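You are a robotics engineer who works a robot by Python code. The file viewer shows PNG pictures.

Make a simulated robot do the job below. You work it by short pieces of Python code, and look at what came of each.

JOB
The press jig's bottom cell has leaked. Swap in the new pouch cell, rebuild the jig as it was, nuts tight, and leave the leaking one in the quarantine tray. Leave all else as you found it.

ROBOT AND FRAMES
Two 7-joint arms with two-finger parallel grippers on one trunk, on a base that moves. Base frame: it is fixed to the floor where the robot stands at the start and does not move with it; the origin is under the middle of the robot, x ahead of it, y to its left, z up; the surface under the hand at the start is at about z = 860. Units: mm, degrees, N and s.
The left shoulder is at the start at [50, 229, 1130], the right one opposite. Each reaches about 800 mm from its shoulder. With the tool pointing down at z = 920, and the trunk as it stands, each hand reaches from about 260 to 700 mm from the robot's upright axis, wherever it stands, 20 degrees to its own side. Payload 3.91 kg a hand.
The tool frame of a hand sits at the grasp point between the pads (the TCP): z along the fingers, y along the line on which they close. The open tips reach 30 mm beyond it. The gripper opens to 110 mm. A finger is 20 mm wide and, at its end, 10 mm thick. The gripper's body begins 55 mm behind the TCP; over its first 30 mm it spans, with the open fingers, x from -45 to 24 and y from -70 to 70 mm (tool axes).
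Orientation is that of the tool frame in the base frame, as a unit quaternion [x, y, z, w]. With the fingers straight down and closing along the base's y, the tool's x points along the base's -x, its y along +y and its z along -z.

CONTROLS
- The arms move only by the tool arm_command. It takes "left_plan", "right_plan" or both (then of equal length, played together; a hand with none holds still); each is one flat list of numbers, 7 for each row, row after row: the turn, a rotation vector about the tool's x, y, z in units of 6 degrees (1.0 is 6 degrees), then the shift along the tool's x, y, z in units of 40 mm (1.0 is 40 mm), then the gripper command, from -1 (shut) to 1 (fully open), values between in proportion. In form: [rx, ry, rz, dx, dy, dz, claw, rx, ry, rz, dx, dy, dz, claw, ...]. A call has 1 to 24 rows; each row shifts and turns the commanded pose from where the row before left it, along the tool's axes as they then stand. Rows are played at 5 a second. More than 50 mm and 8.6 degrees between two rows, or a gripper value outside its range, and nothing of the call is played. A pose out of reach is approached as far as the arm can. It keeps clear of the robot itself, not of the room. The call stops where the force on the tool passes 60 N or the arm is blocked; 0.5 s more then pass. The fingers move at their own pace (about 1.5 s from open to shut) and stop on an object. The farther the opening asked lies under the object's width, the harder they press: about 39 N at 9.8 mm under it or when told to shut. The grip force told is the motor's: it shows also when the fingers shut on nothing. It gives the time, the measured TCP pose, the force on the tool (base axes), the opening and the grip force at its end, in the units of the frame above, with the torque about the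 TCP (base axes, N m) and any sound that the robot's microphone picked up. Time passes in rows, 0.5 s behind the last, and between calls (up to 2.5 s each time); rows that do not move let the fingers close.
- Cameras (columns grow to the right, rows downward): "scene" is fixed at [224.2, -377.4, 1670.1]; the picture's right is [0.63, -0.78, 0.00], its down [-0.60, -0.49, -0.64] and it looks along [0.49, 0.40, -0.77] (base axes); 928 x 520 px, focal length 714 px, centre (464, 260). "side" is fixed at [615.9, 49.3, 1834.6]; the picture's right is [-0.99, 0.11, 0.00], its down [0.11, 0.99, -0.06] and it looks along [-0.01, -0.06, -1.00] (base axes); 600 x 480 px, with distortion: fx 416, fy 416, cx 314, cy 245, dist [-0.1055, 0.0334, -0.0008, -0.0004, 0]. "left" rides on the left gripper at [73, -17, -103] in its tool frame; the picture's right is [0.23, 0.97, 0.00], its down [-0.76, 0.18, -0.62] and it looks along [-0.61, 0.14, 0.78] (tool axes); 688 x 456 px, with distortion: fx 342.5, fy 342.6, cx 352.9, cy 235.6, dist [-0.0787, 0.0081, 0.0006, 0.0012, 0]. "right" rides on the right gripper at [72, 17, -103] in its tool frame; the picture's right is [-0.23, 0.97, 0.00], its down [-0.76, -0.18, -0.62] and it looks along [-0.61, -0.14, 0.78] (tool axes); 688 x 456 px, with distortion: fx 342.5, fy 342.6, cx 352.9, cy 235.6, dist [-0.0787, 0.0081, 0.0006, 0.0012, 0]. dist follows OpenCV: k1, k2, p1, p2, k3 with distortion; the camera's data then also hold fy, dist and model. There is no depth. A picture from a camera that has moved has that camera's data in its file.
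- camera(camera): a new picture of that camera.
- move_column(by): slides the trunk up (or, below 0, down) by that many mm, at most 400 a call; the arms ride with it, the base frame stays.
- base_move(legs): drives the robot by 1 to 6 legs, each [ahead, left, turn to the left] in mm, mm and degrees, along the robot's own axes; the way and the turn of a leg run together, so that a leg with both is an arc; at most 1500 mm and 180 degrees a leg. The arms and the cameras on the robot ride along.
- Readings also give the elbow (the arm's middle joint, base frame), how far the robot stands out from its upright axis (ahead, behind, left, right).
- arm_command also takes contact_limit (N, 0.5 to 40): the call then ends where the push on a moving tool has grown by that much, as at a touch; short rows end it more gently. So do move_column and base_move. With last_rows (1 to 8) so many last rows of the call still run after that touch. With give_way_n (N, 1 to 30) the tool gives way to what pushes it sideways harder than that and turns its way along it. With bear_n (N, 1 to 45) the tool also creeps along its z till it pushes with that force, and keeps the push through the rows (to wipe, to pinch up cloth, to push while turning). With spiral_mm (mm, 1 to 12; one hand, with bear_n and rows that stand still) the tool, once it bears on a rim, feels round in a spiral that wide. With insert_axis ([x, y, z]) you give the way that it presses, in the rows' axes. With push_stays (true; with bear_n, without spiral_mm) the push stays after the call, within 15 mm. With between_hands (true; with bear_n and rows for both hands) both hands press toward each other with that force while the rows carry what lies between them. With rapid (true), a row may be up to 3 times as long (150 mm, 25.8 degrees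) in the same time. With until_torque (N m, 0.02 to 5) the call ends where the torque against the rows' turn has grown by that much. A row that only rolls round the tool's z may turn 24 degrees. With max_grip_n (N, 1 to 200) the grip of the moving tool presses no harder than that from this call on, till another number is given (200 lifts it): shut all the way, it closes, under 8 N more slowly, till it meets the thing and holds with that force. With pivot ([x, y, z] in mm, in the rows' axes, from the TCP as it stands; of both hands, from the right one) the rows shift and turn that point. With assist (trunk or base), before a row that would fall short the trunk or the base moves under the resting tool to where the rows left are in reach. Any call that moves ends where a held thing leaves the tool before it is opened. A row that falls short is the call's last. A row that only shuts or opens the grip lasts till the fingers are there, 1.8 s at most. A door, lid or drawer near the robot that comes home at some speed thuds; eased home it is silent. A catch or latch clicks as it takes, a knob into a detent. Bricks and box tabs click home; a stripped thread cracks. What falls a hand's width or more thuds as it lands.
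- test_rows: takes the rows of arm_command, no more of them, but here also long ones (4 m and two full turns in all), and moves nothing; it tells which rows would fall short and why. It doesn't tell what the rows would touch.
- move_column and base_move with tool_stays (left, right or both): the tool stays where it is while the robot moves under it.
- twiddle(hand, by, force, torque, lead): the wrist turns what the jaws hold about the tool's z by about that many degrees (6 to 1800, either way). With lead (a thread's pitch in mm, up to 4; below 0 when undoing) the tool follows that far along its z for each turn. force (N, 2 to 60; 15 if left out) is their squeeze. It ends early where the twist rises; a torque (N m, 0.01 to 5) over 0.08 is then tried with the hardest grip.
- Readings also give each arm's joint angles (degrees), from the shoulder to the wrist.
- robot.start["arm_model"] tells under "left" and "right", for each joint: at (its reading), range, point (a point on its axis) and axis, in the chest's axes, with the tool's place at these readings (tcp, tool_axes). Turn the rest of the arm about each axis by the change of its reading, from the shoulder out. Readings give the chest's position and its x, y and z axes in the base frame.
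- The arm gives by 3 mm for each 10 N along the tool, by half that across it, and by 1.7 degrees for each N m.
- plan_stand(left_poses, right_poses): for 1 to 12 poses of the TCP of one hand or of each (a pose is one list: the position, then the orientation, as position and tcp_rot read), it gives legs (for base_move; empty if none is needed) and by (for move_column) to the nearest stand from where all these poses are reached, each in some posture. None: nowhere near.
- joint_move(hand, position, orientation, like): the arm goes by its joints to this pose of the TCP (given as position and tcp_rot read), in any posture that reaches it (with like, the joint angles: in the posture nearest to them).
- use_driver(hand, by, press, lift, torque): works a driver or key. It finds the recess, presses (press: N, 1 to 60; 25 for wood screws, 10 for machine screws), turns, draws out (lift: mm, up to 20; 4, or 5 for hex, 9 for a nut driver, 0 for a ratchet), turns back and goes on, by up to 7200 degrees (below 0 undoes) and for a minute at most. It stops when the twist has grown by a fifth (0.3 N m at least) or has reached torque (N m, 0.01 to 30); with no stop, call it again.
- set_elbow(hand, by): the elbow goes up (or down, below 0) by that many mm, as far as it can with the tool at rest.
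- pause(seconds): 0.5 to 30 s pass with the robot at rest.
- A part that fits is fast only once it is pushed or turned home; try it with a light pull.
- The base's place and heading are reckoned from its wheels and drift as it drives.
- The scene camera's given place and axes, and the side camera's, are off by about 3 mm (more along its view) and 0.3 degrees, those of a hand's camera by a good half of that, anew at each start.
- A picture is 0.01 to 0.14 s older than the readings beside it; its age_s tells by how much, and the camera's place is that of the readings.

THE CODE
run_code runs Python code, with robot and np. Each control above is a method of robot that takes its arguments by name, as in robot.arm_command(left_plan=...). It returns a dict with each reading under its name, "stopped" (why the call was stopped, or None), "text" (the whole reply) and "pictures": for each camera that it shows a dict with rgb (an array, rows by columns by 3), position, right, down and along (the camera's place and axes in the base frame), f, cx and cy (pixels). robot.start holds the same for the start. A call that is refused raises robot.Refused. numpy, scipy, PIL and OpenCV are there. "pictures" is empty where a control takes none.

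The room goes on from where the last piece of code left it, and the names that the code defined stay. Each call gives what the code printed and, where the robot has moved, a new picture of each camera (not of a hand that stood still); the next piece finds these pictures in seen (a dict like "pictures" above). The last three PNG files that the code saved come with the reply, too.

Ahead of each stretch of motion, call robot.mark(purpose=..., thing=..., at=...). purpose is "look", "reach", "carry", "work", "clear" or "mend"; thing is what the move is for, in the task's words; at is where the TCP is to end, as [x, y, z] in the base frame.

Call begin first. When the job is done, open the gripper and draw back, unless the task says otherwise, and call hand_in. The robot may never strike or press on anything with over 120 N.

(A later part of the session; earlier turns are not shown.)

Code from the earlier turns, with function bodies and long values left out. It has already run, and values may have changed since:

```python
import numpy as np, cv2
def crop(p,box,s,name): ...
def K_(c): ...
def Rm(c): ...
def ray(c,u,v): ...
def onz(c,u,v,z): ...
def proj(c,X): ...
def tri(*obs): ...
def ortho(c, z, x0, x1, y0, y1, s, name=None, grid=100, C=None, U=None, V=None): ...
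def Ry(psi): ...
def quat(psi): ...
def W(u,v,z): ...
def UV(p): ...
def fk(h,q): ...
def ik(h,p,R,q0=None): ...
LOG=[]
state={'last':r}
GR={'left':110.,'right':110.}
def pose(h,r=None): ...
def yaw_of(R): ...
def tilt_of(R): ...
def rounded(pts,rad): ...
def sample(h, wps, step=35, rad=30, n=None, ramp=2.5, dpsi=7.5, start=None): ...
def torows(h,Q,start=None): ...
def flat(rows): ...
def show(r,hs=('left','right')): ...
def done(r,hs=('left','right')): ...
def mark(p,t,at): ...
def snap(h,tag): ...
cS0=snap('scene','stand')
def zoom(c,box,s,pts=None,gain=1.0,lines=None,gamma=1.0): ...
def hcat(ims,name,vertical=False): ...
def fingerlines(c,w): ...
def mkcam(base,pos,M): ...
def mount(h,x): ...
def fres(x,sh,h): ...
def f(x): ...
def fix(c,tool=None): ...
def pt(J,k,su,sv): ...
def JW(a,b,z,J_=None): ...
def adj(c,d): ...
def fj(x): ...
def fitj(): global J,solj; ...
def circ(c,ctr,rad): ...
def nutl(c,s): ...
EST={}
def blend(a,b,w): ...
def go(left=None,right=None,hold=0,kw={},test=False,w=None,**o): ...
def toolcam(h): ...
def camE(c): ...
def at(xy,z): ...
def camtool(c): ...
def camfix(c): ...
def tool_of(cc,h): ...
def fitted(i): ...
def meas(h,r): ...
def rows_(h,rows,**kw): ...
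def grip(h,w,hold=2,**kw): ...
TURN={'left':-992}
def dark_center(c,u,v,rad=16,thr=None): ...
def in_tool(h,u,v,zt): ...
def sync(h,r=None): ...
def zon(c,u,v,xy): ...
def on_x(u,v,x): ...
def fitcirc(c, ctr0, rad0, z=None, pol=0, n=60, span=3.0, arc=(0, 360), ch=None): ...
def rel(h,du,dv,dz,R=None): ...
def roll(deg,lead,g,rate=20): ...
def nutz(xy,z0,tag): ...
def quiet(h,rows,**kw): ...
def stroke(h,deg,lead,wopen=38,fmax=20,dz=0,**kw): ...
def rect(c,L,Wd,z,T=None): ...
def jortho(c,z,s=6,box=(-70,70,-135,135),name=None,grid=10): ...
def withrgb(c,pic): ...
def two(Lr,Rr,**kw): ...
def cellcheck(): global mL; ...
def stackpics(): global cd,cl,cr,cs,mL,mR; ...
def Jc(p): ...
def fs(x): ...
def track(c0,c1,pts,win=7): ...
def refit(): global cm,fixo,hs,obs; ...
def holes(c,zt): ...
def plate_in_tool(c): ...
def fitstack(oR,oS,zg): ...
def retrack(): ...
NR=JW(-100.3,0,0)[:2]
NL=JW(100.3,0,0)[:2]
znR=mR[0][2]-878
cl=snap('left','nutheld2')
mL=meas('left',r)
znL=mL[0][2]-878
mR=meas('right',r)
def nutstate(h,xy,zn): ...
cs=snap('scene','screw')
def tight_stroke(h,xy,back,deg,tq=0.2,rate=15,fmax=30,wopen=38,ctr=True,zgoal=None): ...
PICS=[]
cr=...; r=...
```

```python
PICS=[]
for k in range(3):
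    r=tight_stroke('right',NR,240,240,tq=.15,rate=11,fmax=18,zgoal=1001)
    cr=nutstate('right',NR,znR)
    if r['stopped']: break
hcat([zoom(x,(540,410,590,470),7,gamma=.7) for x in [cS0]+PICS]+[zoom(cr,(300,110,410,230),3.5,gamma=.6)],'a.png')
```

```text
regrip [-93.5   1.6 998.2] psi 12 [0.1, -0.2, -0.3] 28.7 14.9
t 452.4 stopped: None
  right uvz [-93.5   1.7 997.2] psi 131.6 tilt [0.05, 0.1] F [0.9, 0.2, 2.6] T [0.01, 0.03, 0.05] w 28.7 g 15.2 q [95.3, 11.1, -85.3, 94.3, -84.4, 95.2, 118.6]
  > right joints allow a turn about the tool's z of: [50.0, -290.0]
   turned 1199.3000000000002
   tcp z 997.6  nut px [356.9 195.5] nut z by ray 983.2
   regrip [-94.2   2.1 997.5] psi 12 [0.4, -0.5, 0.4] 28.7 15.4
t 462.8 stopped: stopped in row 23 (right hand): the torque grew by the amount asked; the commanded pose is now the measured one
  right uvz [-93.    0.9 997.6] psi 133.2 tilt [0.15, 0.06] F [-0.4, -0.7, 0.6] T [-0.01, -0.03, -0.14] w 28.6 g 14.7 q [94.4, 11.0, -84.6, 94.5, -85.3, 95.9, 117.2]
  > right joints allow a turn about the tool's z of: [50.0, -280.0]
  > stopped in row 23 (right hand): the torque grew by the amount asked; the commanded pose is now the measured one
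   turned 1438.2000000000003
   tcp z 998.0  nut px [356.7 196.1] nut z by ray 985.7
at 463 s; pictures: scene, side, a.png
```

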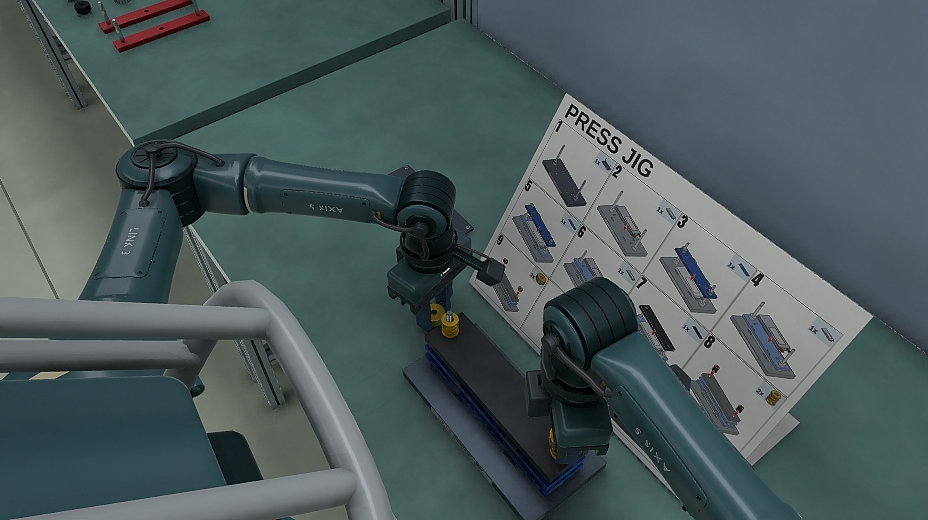

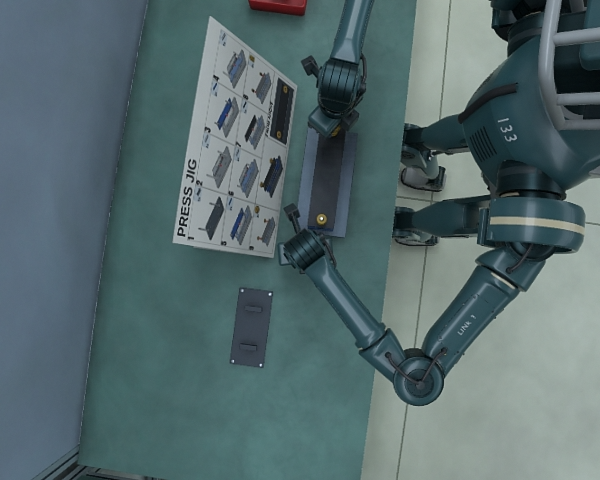

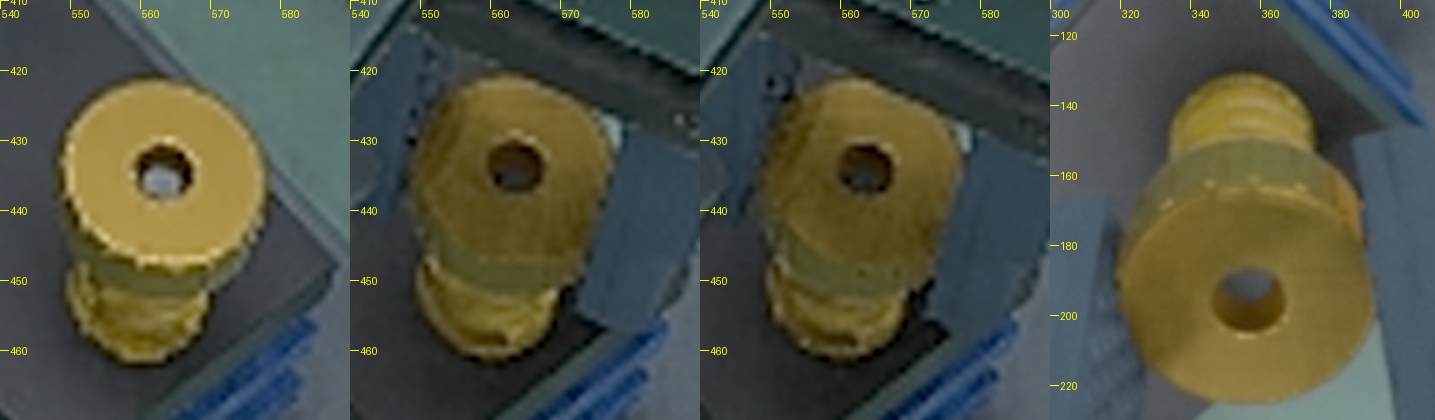

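```python
r=rows_('right',[[0,0,2/6,0,0,0,-1]]*3+[[0]*6+[-1]]*1,max_grip_n=35)
if r['right_ft_torque'][2]<.3:
    r=rows_('right',[[0,0,2/6,0,0,0,-1]]*4+[[0]*6+[-1]]*1)
```

```text
t 463.6 stopped: None
  right uvz [-93.    0.9 997.6] psi 127.8 tilt [0.26, 0.0] F [-1.2, 0.6, -0.5] T [0.02, -0.07, 0.11] w 28.5 g 29.6 q [94.6, 11.1, -84.7, 94.4, -85.2, 95.8, 122.5]
  > right joints allow a turn about the tool's z of: [50.0, -290.0]
t 464.7 stopped: None
  right uvz [-93.    0.9 997.5] psi 119.7 tilt [0.2, -0.12] F [-0.8, 0.3, -0.7] T [0.0, 0.03, 0.1] w 28.5 g 29.6 q [94.7, 11.0, -84.9, 94.4, -85.0, 95.6, 130.5]
  > right joints allow a turn about the tool's z of: [40.0, -300.0]
at 465 s; pictures: scene, right, side
```

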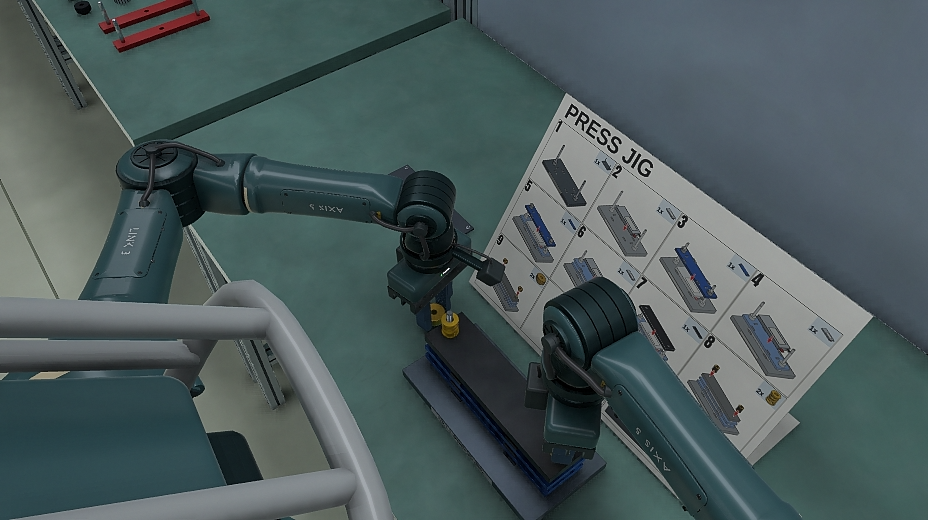

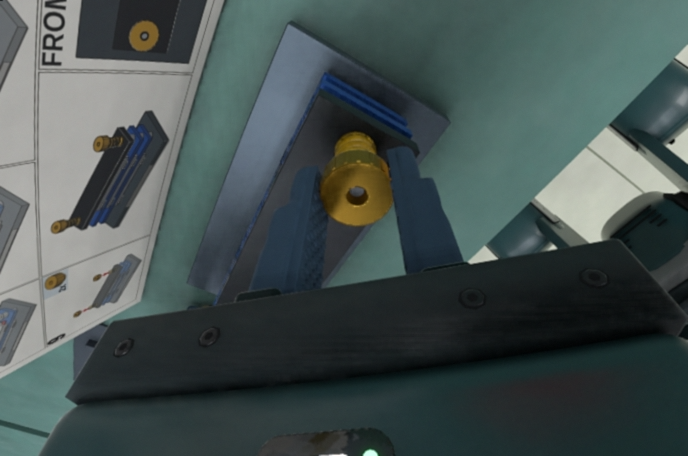

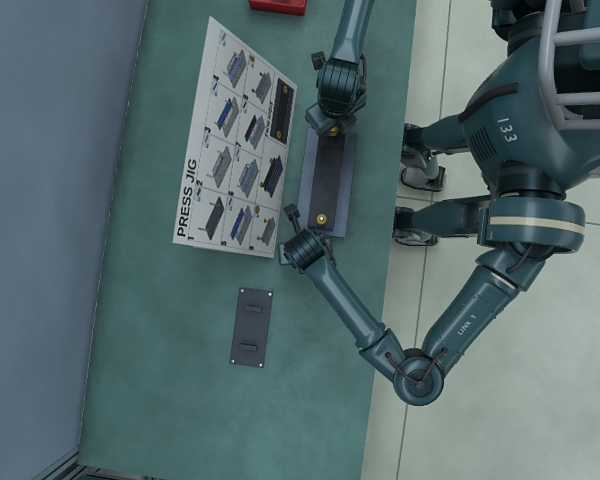

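```python
TURN['right']+=13
y0=r['right_joint angles'][6]
r=rows_('right',[[0,0,3/6,0,0,0,-1]]*8+[[0]*6+[-1]],until_torque=.15)
TURN['right']+=r['right_joint angles'][6]-y0;print(TURN)
cr=nutstate('right',NR,znR)
prev=[c for c in LOG if c['hand']=='right' and c['tag'] in('screw','atnut')]
hcat([zoom(x,(310,150,400,235),6,gamma=.6) for x in (prev[0],prev[-2],prev[-1])],'a.png')
```

```text
t 469.0 stopped: None
  right uvz [-93.    0.9 997.5] psi 95.8 tilt [0.09, -0.08] F [-1.1, -0.4, -0.6] T [0.01, 0.0, 0.18] w 28.5 g 30.3 q [95.3, 11.1, -85.5, 94.4, -84.5, 95.1, 154.5]
  > right joints allow a turn about the tool's z of: [20.0, -320.0]
{'left': -1626, 'right': 1475.2000000000003}
   tcp z 997.0  nut px [356.7 195.4] nut z by ray 983.0
at 469 s; pictures: scene, right, side, a.png
```

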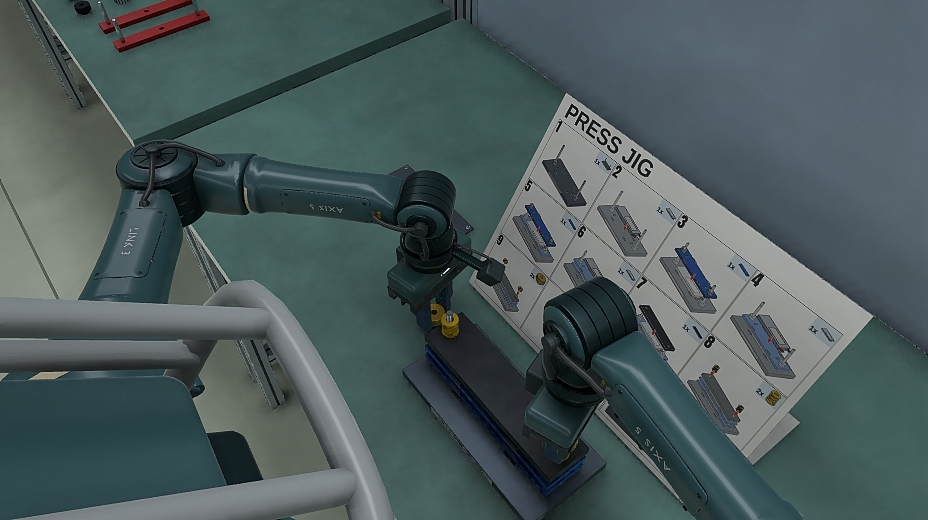

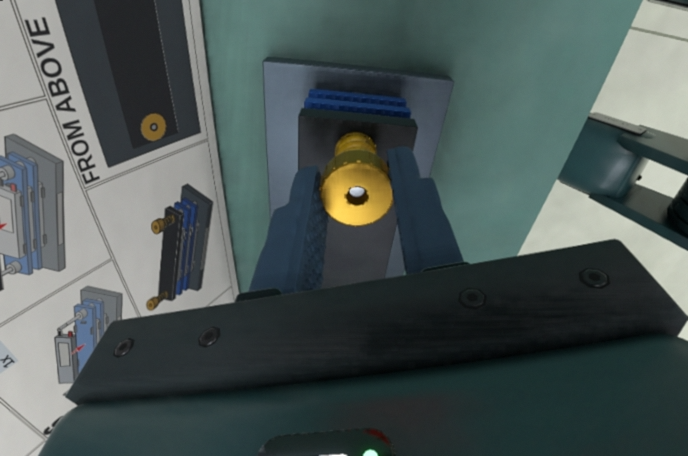

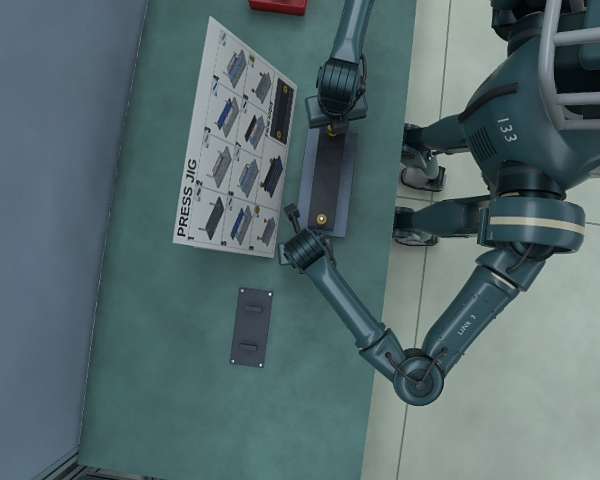

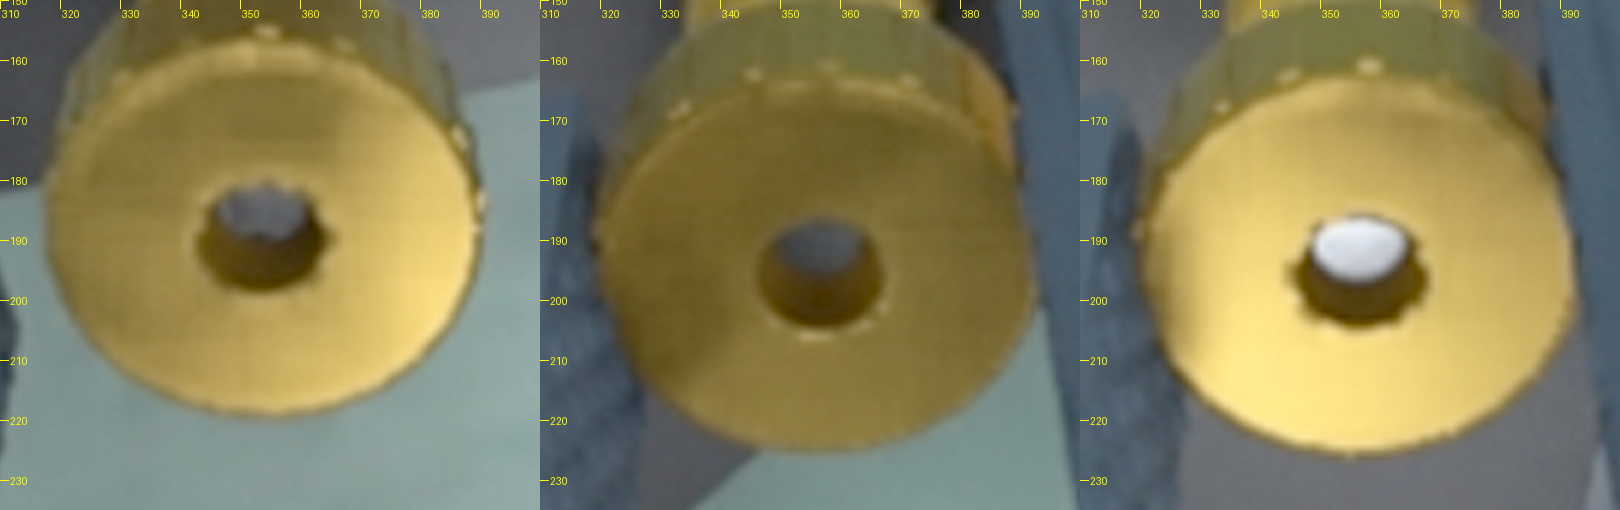

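```python
g=38/55-1
r=quiet('right',[[0]*6+[g]]+roll(-120,0,g,rate=23)+[[0]*6+[-1]]*2,max_grip_n=35);show(r,('right',))
y0=r['right_joint angles'][6]
r=rows_('right',[[0,0,4/6,0,0,0,-1]]*16+[[0]*6+[-1]],until_torque=.32)
TURN['right']+=r['right_joint angles'][6]-y0;print(TURN)
cr=nutstate('right',NR,znR)
```

```text
t 472.2 stopped: None
  right uvz [-92.9   0.9 997.7] psi -144.4 tilt [-0.11, -0.04] F [-1.3, 2.6, 0.1] T [-0.01, -0.01, -0.05] w 28.5 g 33.5 q [92.9, 10.8, -82.9, 94.3, -86.5, 97.5, 34.8]
  > right joints allow a turn about the tool's z of: [140.0, -200.0]
t 475.2 stopped: stopped in row 9 (right hand): the torque grew by the amount asked; the commanded pose is now the measured one
  right uvz [-93.    0.9 997.6] psi -173.8 tilt [0.0, 0.0] F [-1.4, 0.4, 1.4] T [0.01, 0.0, -0.22] w 28.4 g 33.3 q [93.4, 10.9, -83.4, 94.3, -86.1, 97.0, 64.2]
  > right joints allow a turn about the tool's z of: [110.0, -230.0]
  > stopped in row 9 (right hand): the torque grew by the amount asked; the commanded pose is now the measured one
{'left': -1626, 'right': 1504.6000000000004}
   tcp z 997.6  nut px [356.3 195.9] nut z by ray 984.1
at 475 s; pictures: scene, right, side
```

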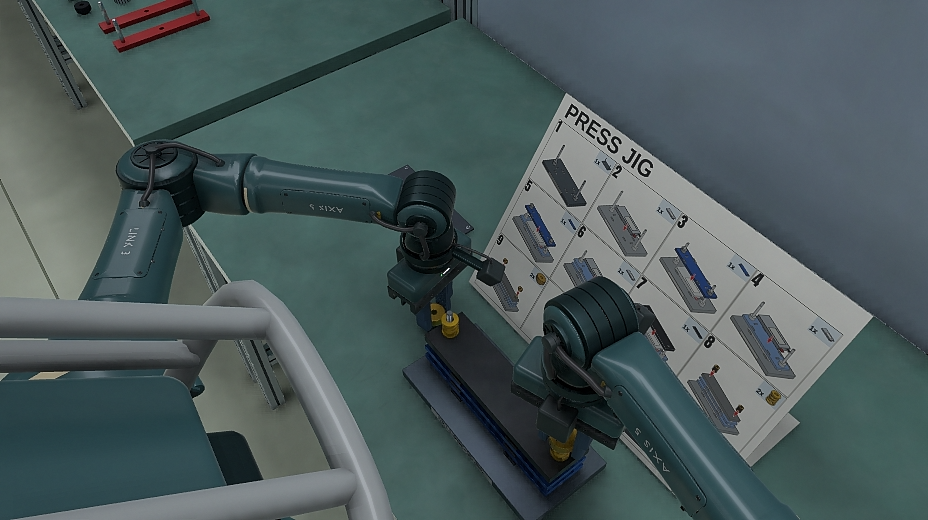

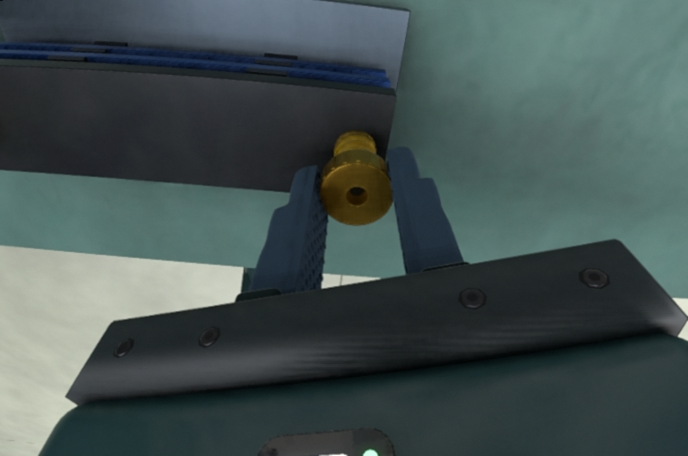

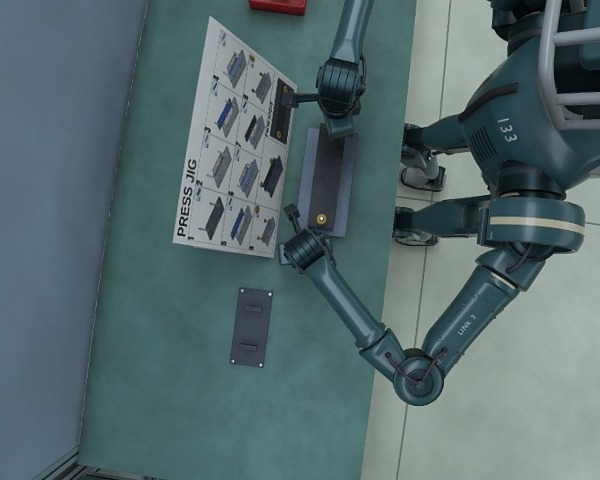

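```python
mark('clear','right nut',W(-260,-60,1060))
r=grip('right',46,hold=0)
mL=meas('left',r);mR=meas('right',r);EST['right']=mR;EST['left']=(mL[0],blend((mL[0],Ry(90)),mL,.4)[1])
mark('carry','left nut',at(NL,1004.5))
r=go(left=[(at(mL[0],950),90,0),(at(mL[0],1032),130,0),(at(NL,1032),175,0),(at(NL,1018),180,0)],right=[(at(NR,1060),-160,60),(W(-260,-60,1070),-90,110)],step=28,rad=30,ramp=3,w=.3)
cl=snap('left','nuthover');mL=meas('left',r);print(UV(mL[0]))
cm=fix(cl,mL);bL,rb=fitcirc(cm,mL[0]+mL[1][:,2]*znL,4.2,span=2,ch=[1,0,0],pol=1);print('held nut',UV(bL),rb,UV(at(NL,0)))
zoom(cm,(290,80,430,250),5,lines=[circ(cm,at(NL,z),rad) for z,rad in((939.6,10.5),(964.6,10.5),(978,4))]+[circ(cm,bL,4.2)],gamma=.6).save('a.png')
zoom(cm,(250,0,688,300),3,lines=rect(cm,115,28.6,939.6)+rect(cm,124.9,59.4,875),gamma=.6).save('b.png')
```

```text
t 475.7 stopped: None
  right uvz [-92.9   0.9 997.6] psi -173.3 tilt [0.01, -0.11] F [-1.1, -0.1, -0.5] T [-0.03, 0.0, 0.0] w 46.3 g 0.1 q [93.4, 10.9, -83.4, 94.3, -86.1, 97.0, 63.7]
  > right joints allow a turn about the tool's z of: [110.0, -230.0]
t 479.6 stopped: None
  left uvz [ 105.5   -0.2 1017.9] psi 179.7 tilt [0.23, -0.0] F [0.2, -0.2, 0.9] T [0.0, -0.03, 0.01] w 28.4 g 22.6 q [92.3, 54.4, -77.2, 114.1, -82.9, 102.8, 73.7]
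  right uvz [-261.5  -59.2 1068.6] psi -90.2 tilt [0.08, -0.08] F [-1.0, 0.5, -0.2] T [0.02, -0.02, 0.0] w 109.8 g 0.0 q [102.1, 42.8, -76.8, 120.8, -71.1, 103.5, -22.1]
  > left joints allow a turn about the tool's z of: [240.0, -100.0]
  > right joints allow a turn about the tool's z of: [200.0, -150.0]
   left rows 17 meas-target [-0.1 -1.5  0.3] tcp-target [-0.7 -1.6 -0.1] rot [0.07, -0.29, -0.45]
   right rows 17 meas-target [-1.9  0.7 -0.9] tcp-target [-1.5  0.8 -1.4] rot [-0.14, -0.19, -0.08]
[ 106.1   -0.2 1018.3]
held nut [ 106.4    1.  1001. ] 4.242827548012518 [106.2   1.4   0. ]
at 480 s; pictures: scene, right, left, side, a.png, b.png
```

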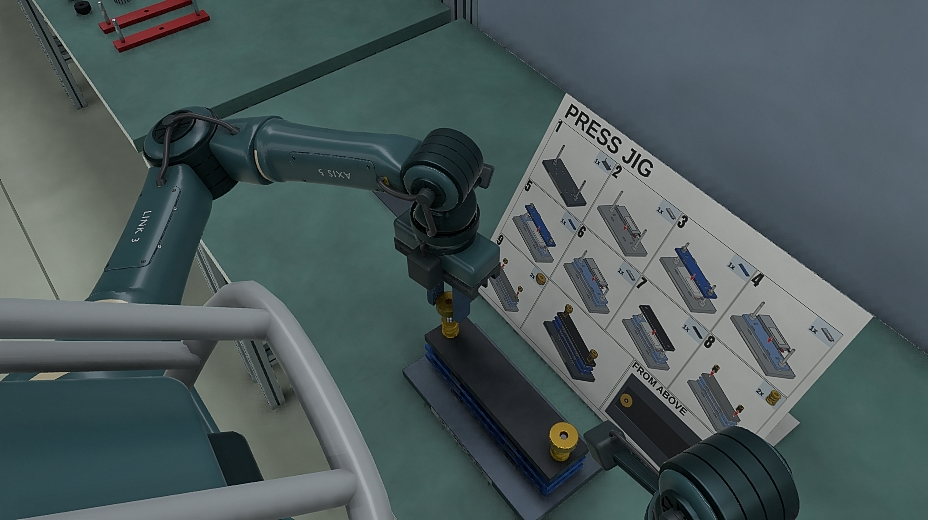

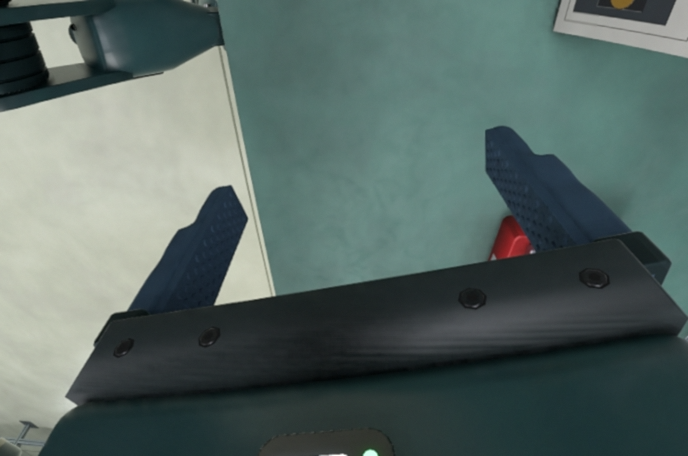

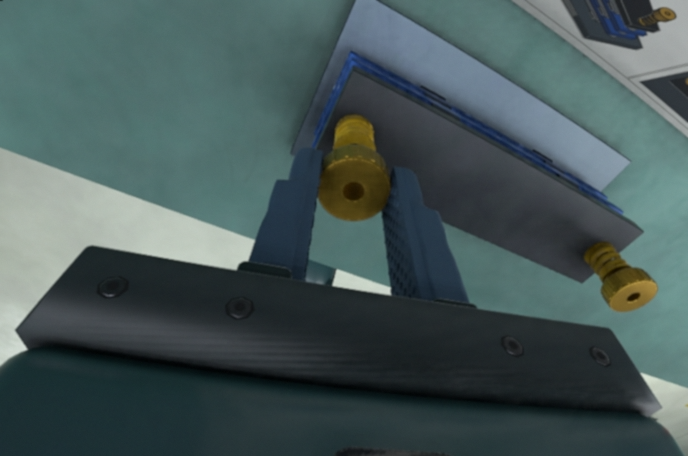

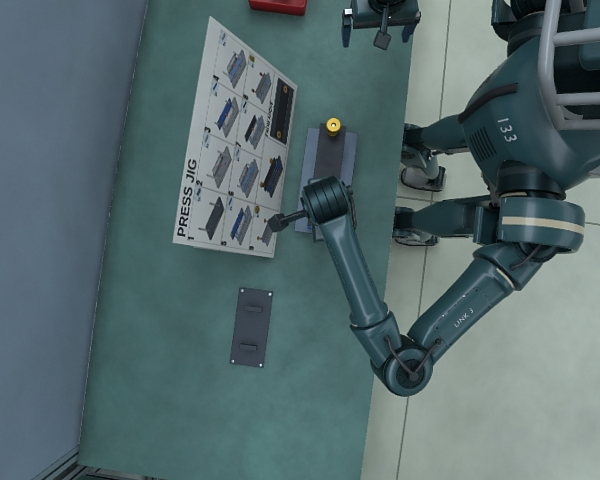

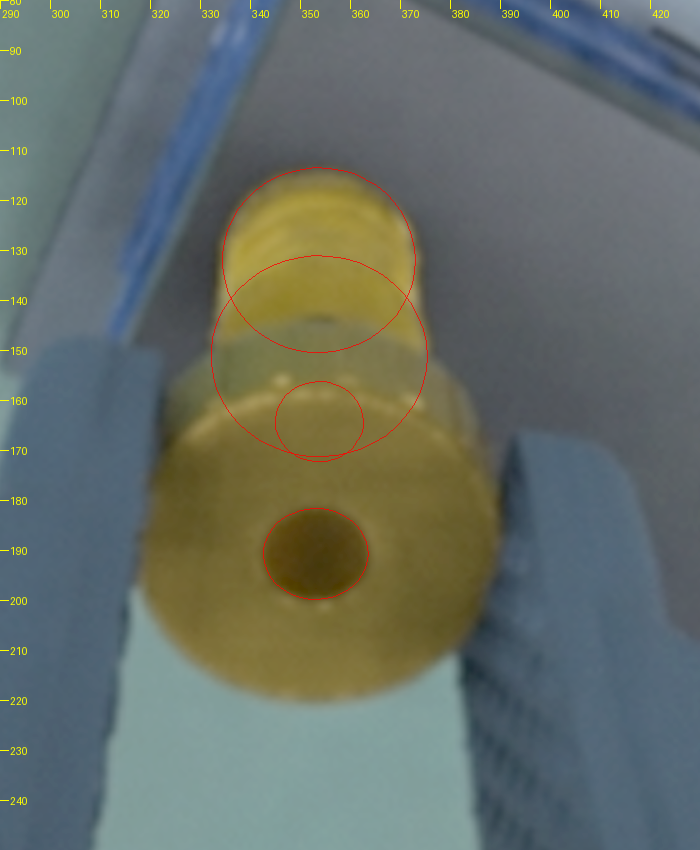

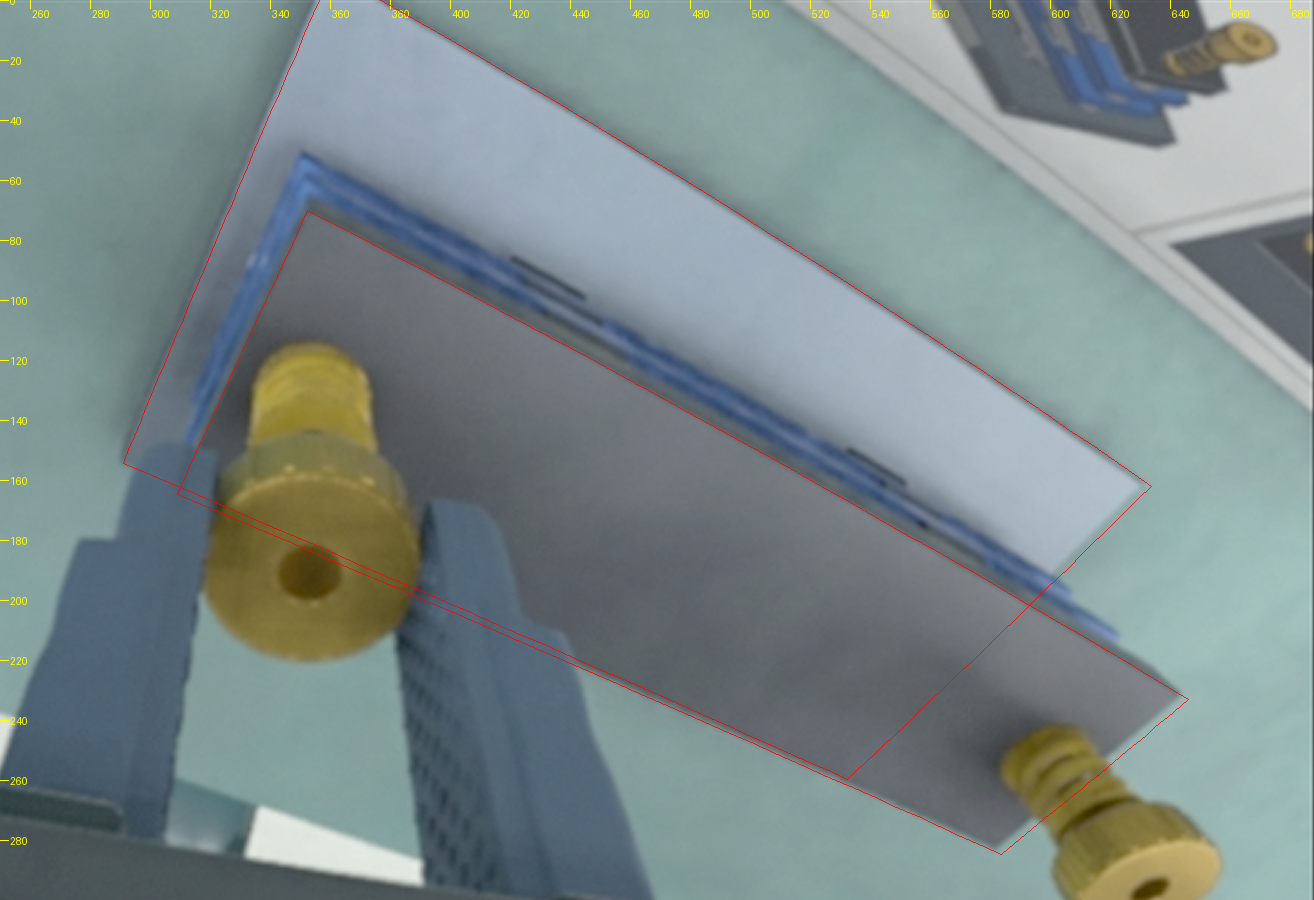

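```python
EST['left']=mL
r=rows_('left',[[0,0,0]+rel('left',0,.3,-2)+[-1]]+[[0,0,0]+rel('left',0,0,-2)+[-1]]*9,contact_limit=4)
mL=meas('left',r);print(UV(mL[0]),'nut top',mL[0][2]-znL)
cs=snap('scene','nuton');cl=snap('left','nuton')
if mL[0][2]-znL<989.5:
    mark('work','left nut',at(NL,1000))
    r=rows_('left',roll(195,0,-1,rate=15),bear_n=3,until_torque=0.2);TURN['left']=195
    cl2=nutstate('left',NL,znL)
    hcat([zoom(cs,(420,280,480,350),8,gamma=.7),zoom(cl,(300,110,410,230),4.6,gamma=.6),zoom(cl2,(300,110,410,230),4.6,gamma=.6)],'a.png')
```

```text
t 481.8 stopped: stopped in row 9 (left hand): the force on the tool changed by as much as was asked; the commanded pose now lies on the row's line, as far along as the tool got
  left uvz [ 105.7    0.8 1006.5] psi -179.9 tilt [0.23, 0.11] F [-0.3, 0.4, 0.1] T [0.02, -0.01, -0.03] w 28.4 g 22.3 q [90.7, 54.7, -77.9, 114.5, -84.4, 101.4, 74.0]
  > left joints allow a turn about the tool's z of: [240.0, -100.0]
  > stopped in row 9 (left hand): the force on the tool changed by as much as was asked; the commanded pose now lies on the row's line, as far along as the tool got
[ 105.9    0.4 1006.4] nut top 989.1334911227761
t 485.0 stopped: None
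  left uvz [ 105.2    0.8 1005. ] psi -15.2 tilt [0.0, 0.0] F [2.2, 2.4, 2.7] T [0.02, -0.01, 0.04] w 28.4 g 21.7 q [84.1, 53.5, -69.9, 114.2, -86.9, 105.4, -121.3]
  > left joints allow a turn about the tool's z of: [50.0, -290.0]
   tcp z 1005.9  nut px [353.2 191. ] nut z by ray 987.0
at 485 s; pictures: scene, left, side, a.png
```

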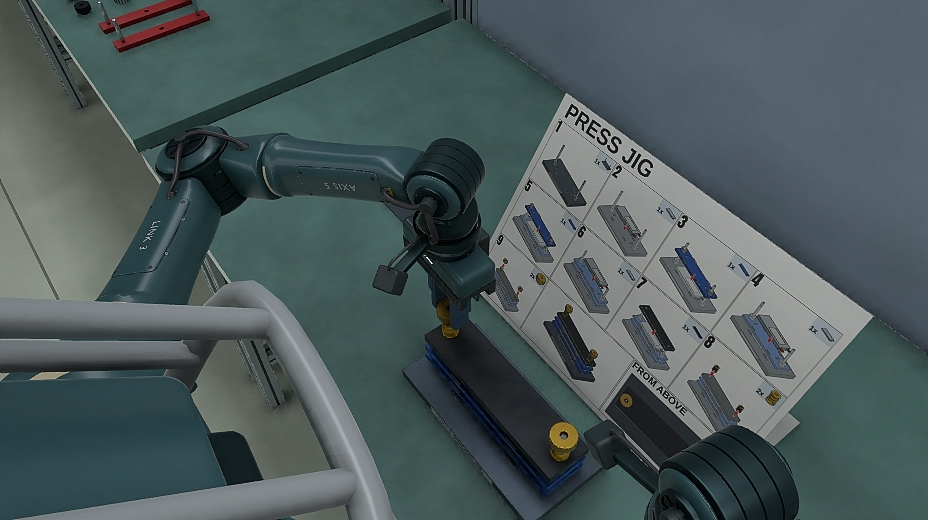

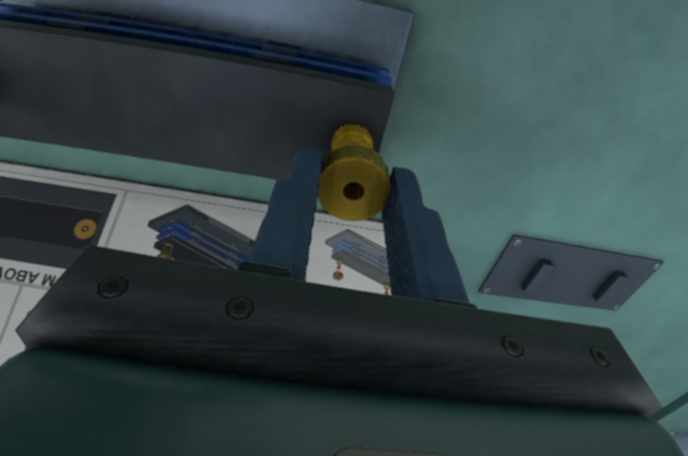

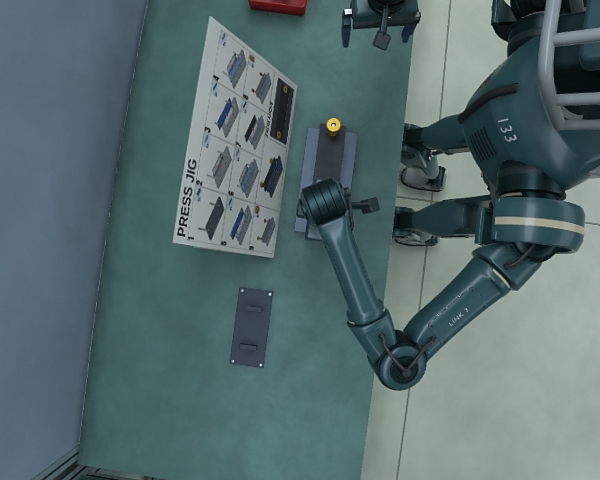

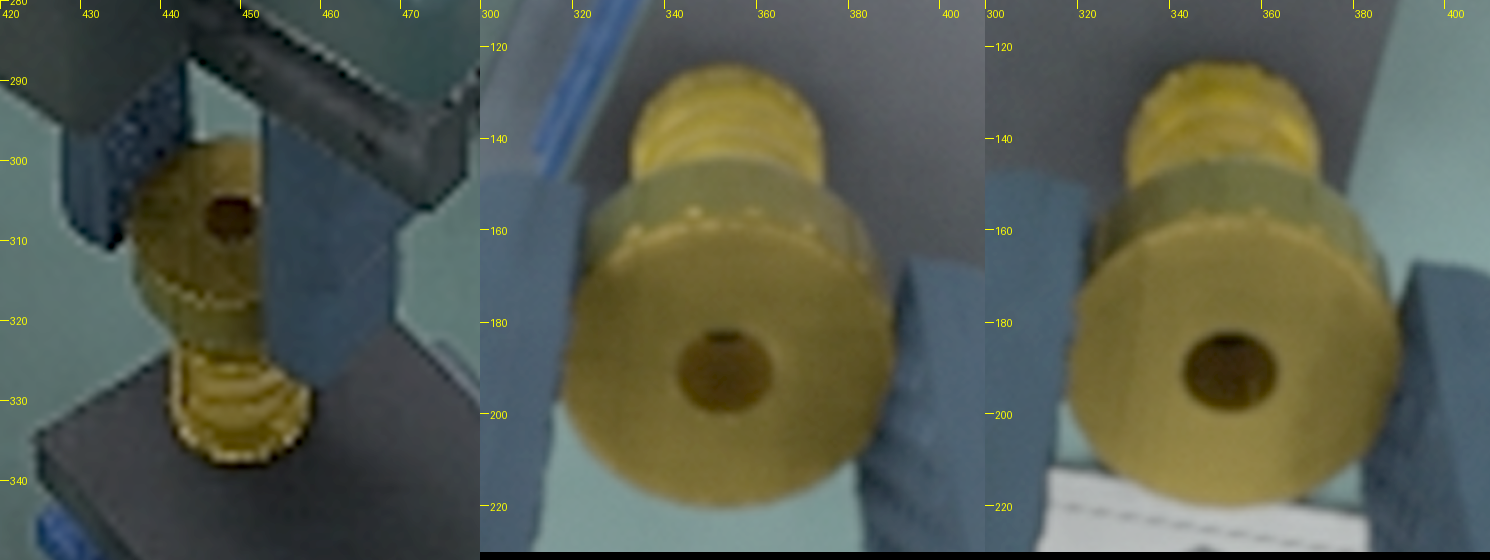

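```python
mark('work','left nut',[594.1,-47.0,1001.0])
PICS=[]
for i in range(2):
    r=tight_stroke('left',NL,240,240,zgoal=1003)
    print(r['stopped'])
    if r['stopped']: break
c=nutstate('left',NL,znL)
PICS.append(snap('scene','x'))
hcat([zoom(cS0,(420,280,480,350),5)]+[zoom(p,(420,280,480,350),5) for p in PICS],'lt.png')
```

```text
regrip [ 107.3    2.1 1002.7] psi -135 [1.1, 0.4, 0.5] 28.4 27.2
t 493.5 stopped: None
  left uvz [ 105.4    1.4 1002. ] psi -15.5 tilt [-0.11, 0.02] F [0.0, 0.9, 3.2] T [-0.07, -0.02, 0.03] w 28.4 g 26.7 q [82.1, 53.8, -69.6, 114.7, -88.4, 104.7, -121.5]
  > left joints allow a turn about the tool's z of: [50.0, -290.0]
   turned 435.0
None
   regrip [ 106.3    0.7 1000.6] psi -135 [-0.1, -0.6, 0.1] 28.4 26.8
t 501.3 stopped: None
  left uvz [105.1   1.6 999.4] psi -15.2 tilt [0.0, 0.0] F [-0.3, 1.2, 1.8] T [0.02, 0.03, 0.03] w 28.4 g 26.7 q [79.0, 53.3, -66.9, 114.9, -90.0, 105.7, -121.5]
  > left joints allow a turn about the tool's z of: [50.0, -290.0]
   turned 675.1
None
   tcp z 999.7  nut px [352.7 197. ] nut z by ray 985.8
at 501 s; pictures: scene, left, side, lt.png
```

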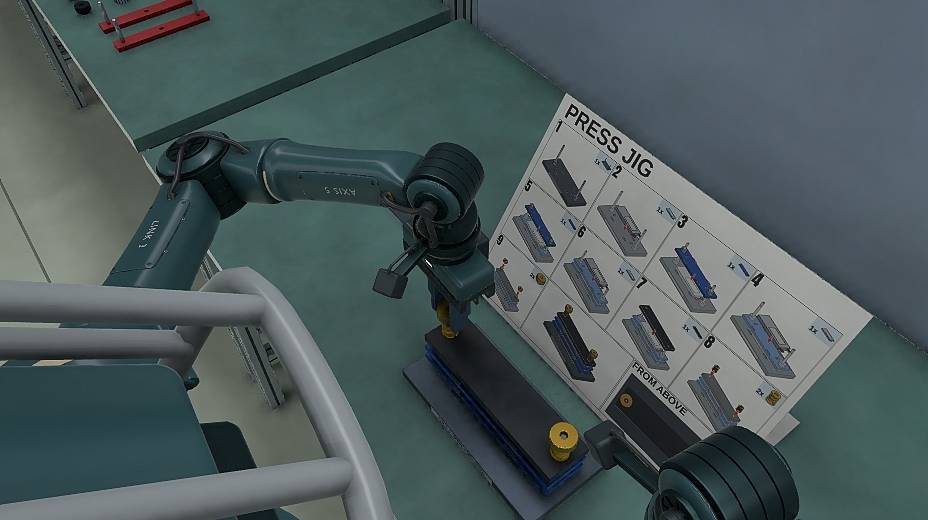

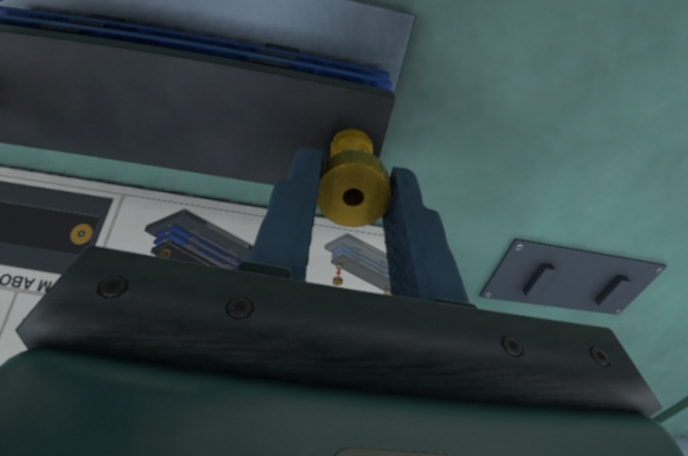

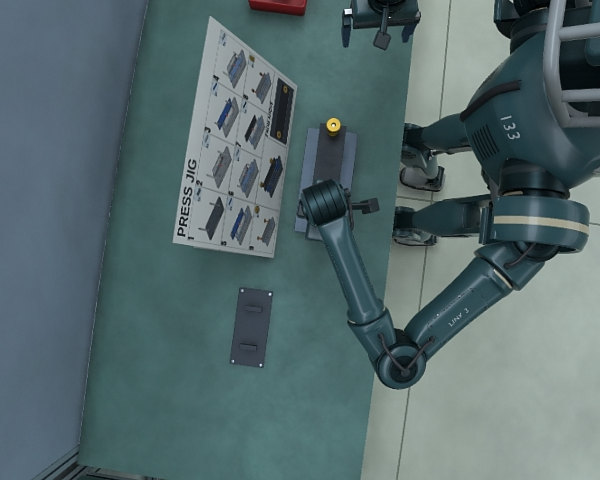

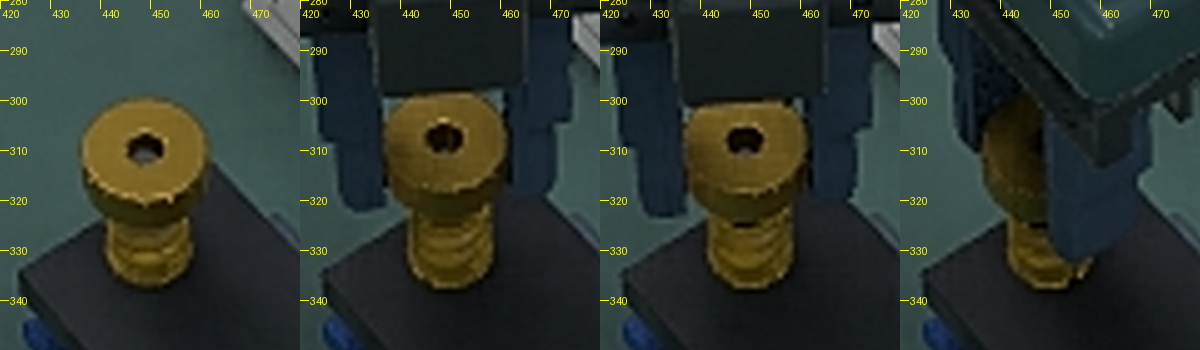

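```python
PICS=[]
for i in range(2):
    r=tight_stroke('left',NL,240,240,zgoal=1002)
    print(r['stopped'])
    if r['stopped']: break
c=nutstate('left',NL,znL)
hcat([zoom(cS0,(420,280,480,350),5)]+[zoom(p,(420,280,480,350),5) for p in PICS],'lt.png')
```

```text
regrip [105.4   1.5 999.5] psi -135 [-0.1, 0.6, 0.1] 28.4 26.8
t 509.2 stopped: None
  left uvz [106.7   1.6 998.8] psi -15.2 tilt [-0.02, -0.11] F [1.4, 1.7, 4.0] T [-0.06, -0.04, 0.03] w 28.4 g 26.4 q [78.4, 53.4, -66.9, 115.1, -90.5, 105.2, -121.6]
  > left joints allow a turn about the tool's z of: [50.0, -290.0]
   turned 915.4000000000001
None
   regrip [ 105.9    2.2 1000.3] psi -135 [1.5, -1.6, 0.8] 28.4 27.0
t 517.1 stopped: None
  left uvz [106.2   2.3 999.2] psi -15.2 tilt [-0.02, -0.11] F [2.1, -2.0, 2.9] T [0.05, 0.04, 0.04] w 28.4 g 26.9 q [78.2, 53.6, -67.3, 115.2, -90.8, 104.7, -121.6]
  > left joints allow a turn about the tool's z of: [50.0, -290.0]
   turned 1155.9
None
   tcp z 999.5  nut px [352.8 195.4] nut z by ray 985.2
at 517 s; pictures: scene, side, lt.png
```

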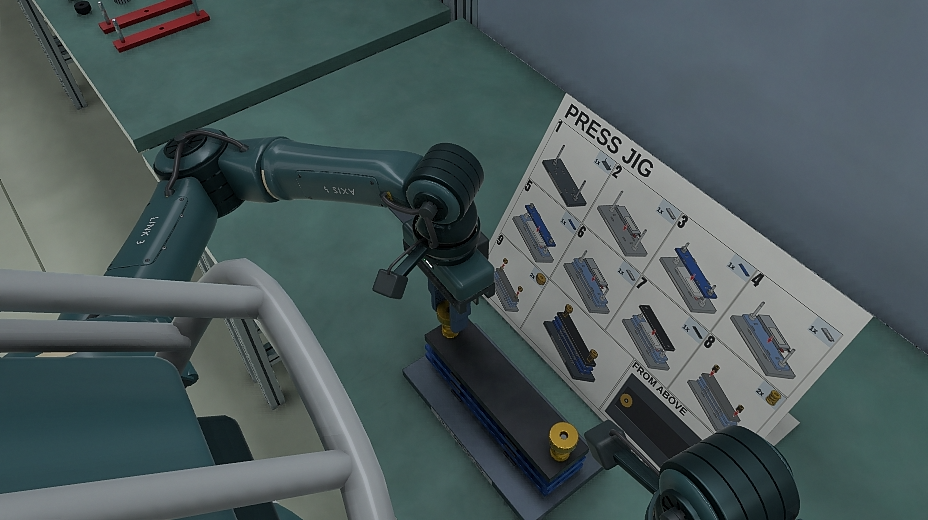

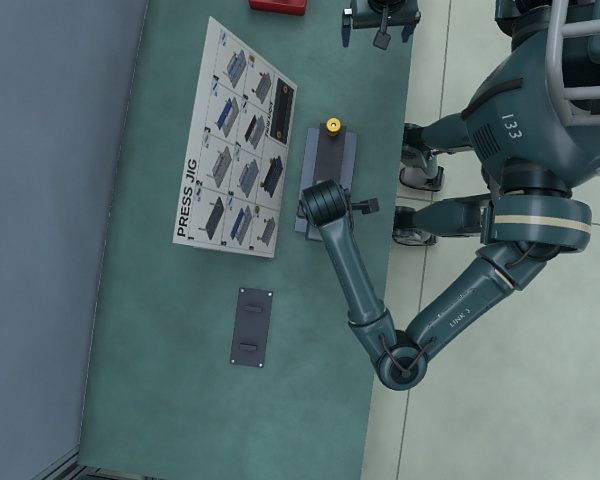

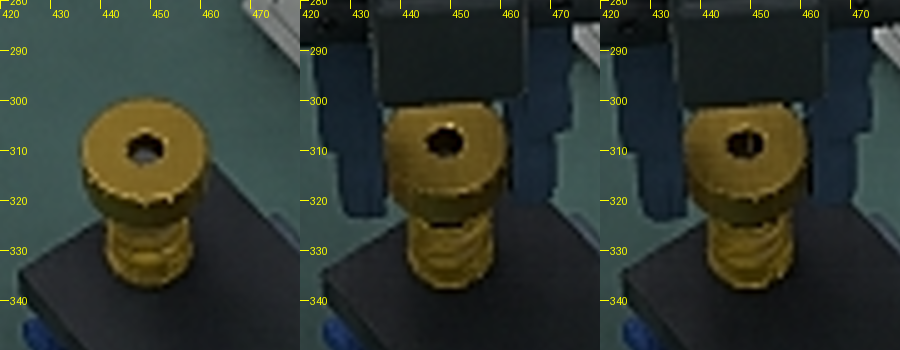

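```python
PICS=[]
for i in range(2):
    r=tight_stroke('left',NL,240,240,tq=.15,rate=11,fmax=30 if i else 25,zgoal=1001)
    print(r['stopped'])
    if r['stopped']: break
print(r['text'])
c=nutstate('left',NL,znL)
hcat([zoom(cS0,(420,280,480,350),5)]+[zoom(p,(420,280,480,350),5) for p in PICS],'lt.png')
```

```text
regrip [104.9   2.8 999.9] psi -135 [2.6, -2.8, 0.1] 28.6 22.9
t 526.2 stopped: None
  left uvz [106.    1.  999.8] psi -14.7 tilt [0.05, -0.47] F [1.1, -3.3, 1.9] T [0.07, 0.03, 0.02] w 28.5 g 22.5 q [78.6, 54.0, -67.6, 115.3, -90.4, 104.3, -121.3]
  > left joints allow a turn about the tool's z of: [50.0, -290.0]
   turned 1396.0
None
   regrip [ 106.     1.5 1000.2] psi -135 [2.3, -1.6, -0.2] 28.5 27.4
t 532.6 stopped: stopped in row 6 (left hand): the torque grew by the amount asked; the commanded pose is now the measured one
  left uvz [104.8   2.1 998.5] psi -179.3 tilt [0.46, -0.23] F [0.4, -0.1, -0.5] T [-0.02, -0.01, -0.06] w 28.5 g 26.7 q [79.0, 54.0, -68.8, 115.4, -90.9, 103.5, 74.2]
  > left joints allow a turn about the tool's z of: [240.0, -90.0]
  > stopped in row 6 (left hand): the torque grew by the amount asked; the commanded pose is now the measured one
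   turned 1440.5
stopped in row 6 (left hand): the torque grew by the amount asked; the commanded pose is now the measured one
clock: 532.6
left_position: [594.5, -48.6, 998.5]
left_tcp_rot: [1.0, 0.006, 0.004, 0.002]
left_force: [0.4, -0.1, -0.5]
left_ft_torque: [-0.02, -0.01, -0.06]
left_gripper_width: 28.5
left_grip_force: 26.7
left_joint angles: [79.0, 54.0, -68.8, 115.4, -90.9, 103.5, 74.2]
left_elbow: [491.9, 228.1, 1119.8]
right_position: [449.0, -390.0, 1069.2]
right_tcp_rot: [0.708, 0.706, 0.0, 0.002]
right_force: [0.3, -0.7, 0.6]
right_ft_torque: [-0.01, 0.0, 0.0]
right_gripper_width: 109.8
right_grip_force: 0.1
right_joint angles: [99.5, 43.3, -77.8, 122.3, -74.0, 101.9, -21.8]
right_elbow: [325.3, -654.0, 1190.5]
left joints allow a turn about the tool's z of: [240.0, -90.0]
trunk travel left (down, up): [-369.0, 134.0]
robot x, y, heading: [143.1, -169.8, -13.4]
stands out: [502.0, 295.0, 537.0, 491.0]
chest position: [144.4, -171.4, 1147.6]
chest axes: [[0.9725, -0.233, -0.0001], [0.233, 0.9725, 0.0001], [0.0, -0.0001, 1.0]]
stopped in row 6 (left hand): the torque grew by the amount asked; the commanded pose is now the measured one
   tcp z 998.8  nut px [352.9 195.7] nut z by ray 983.0
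at 533 s; pictures: scene, left, side, lt.png
```

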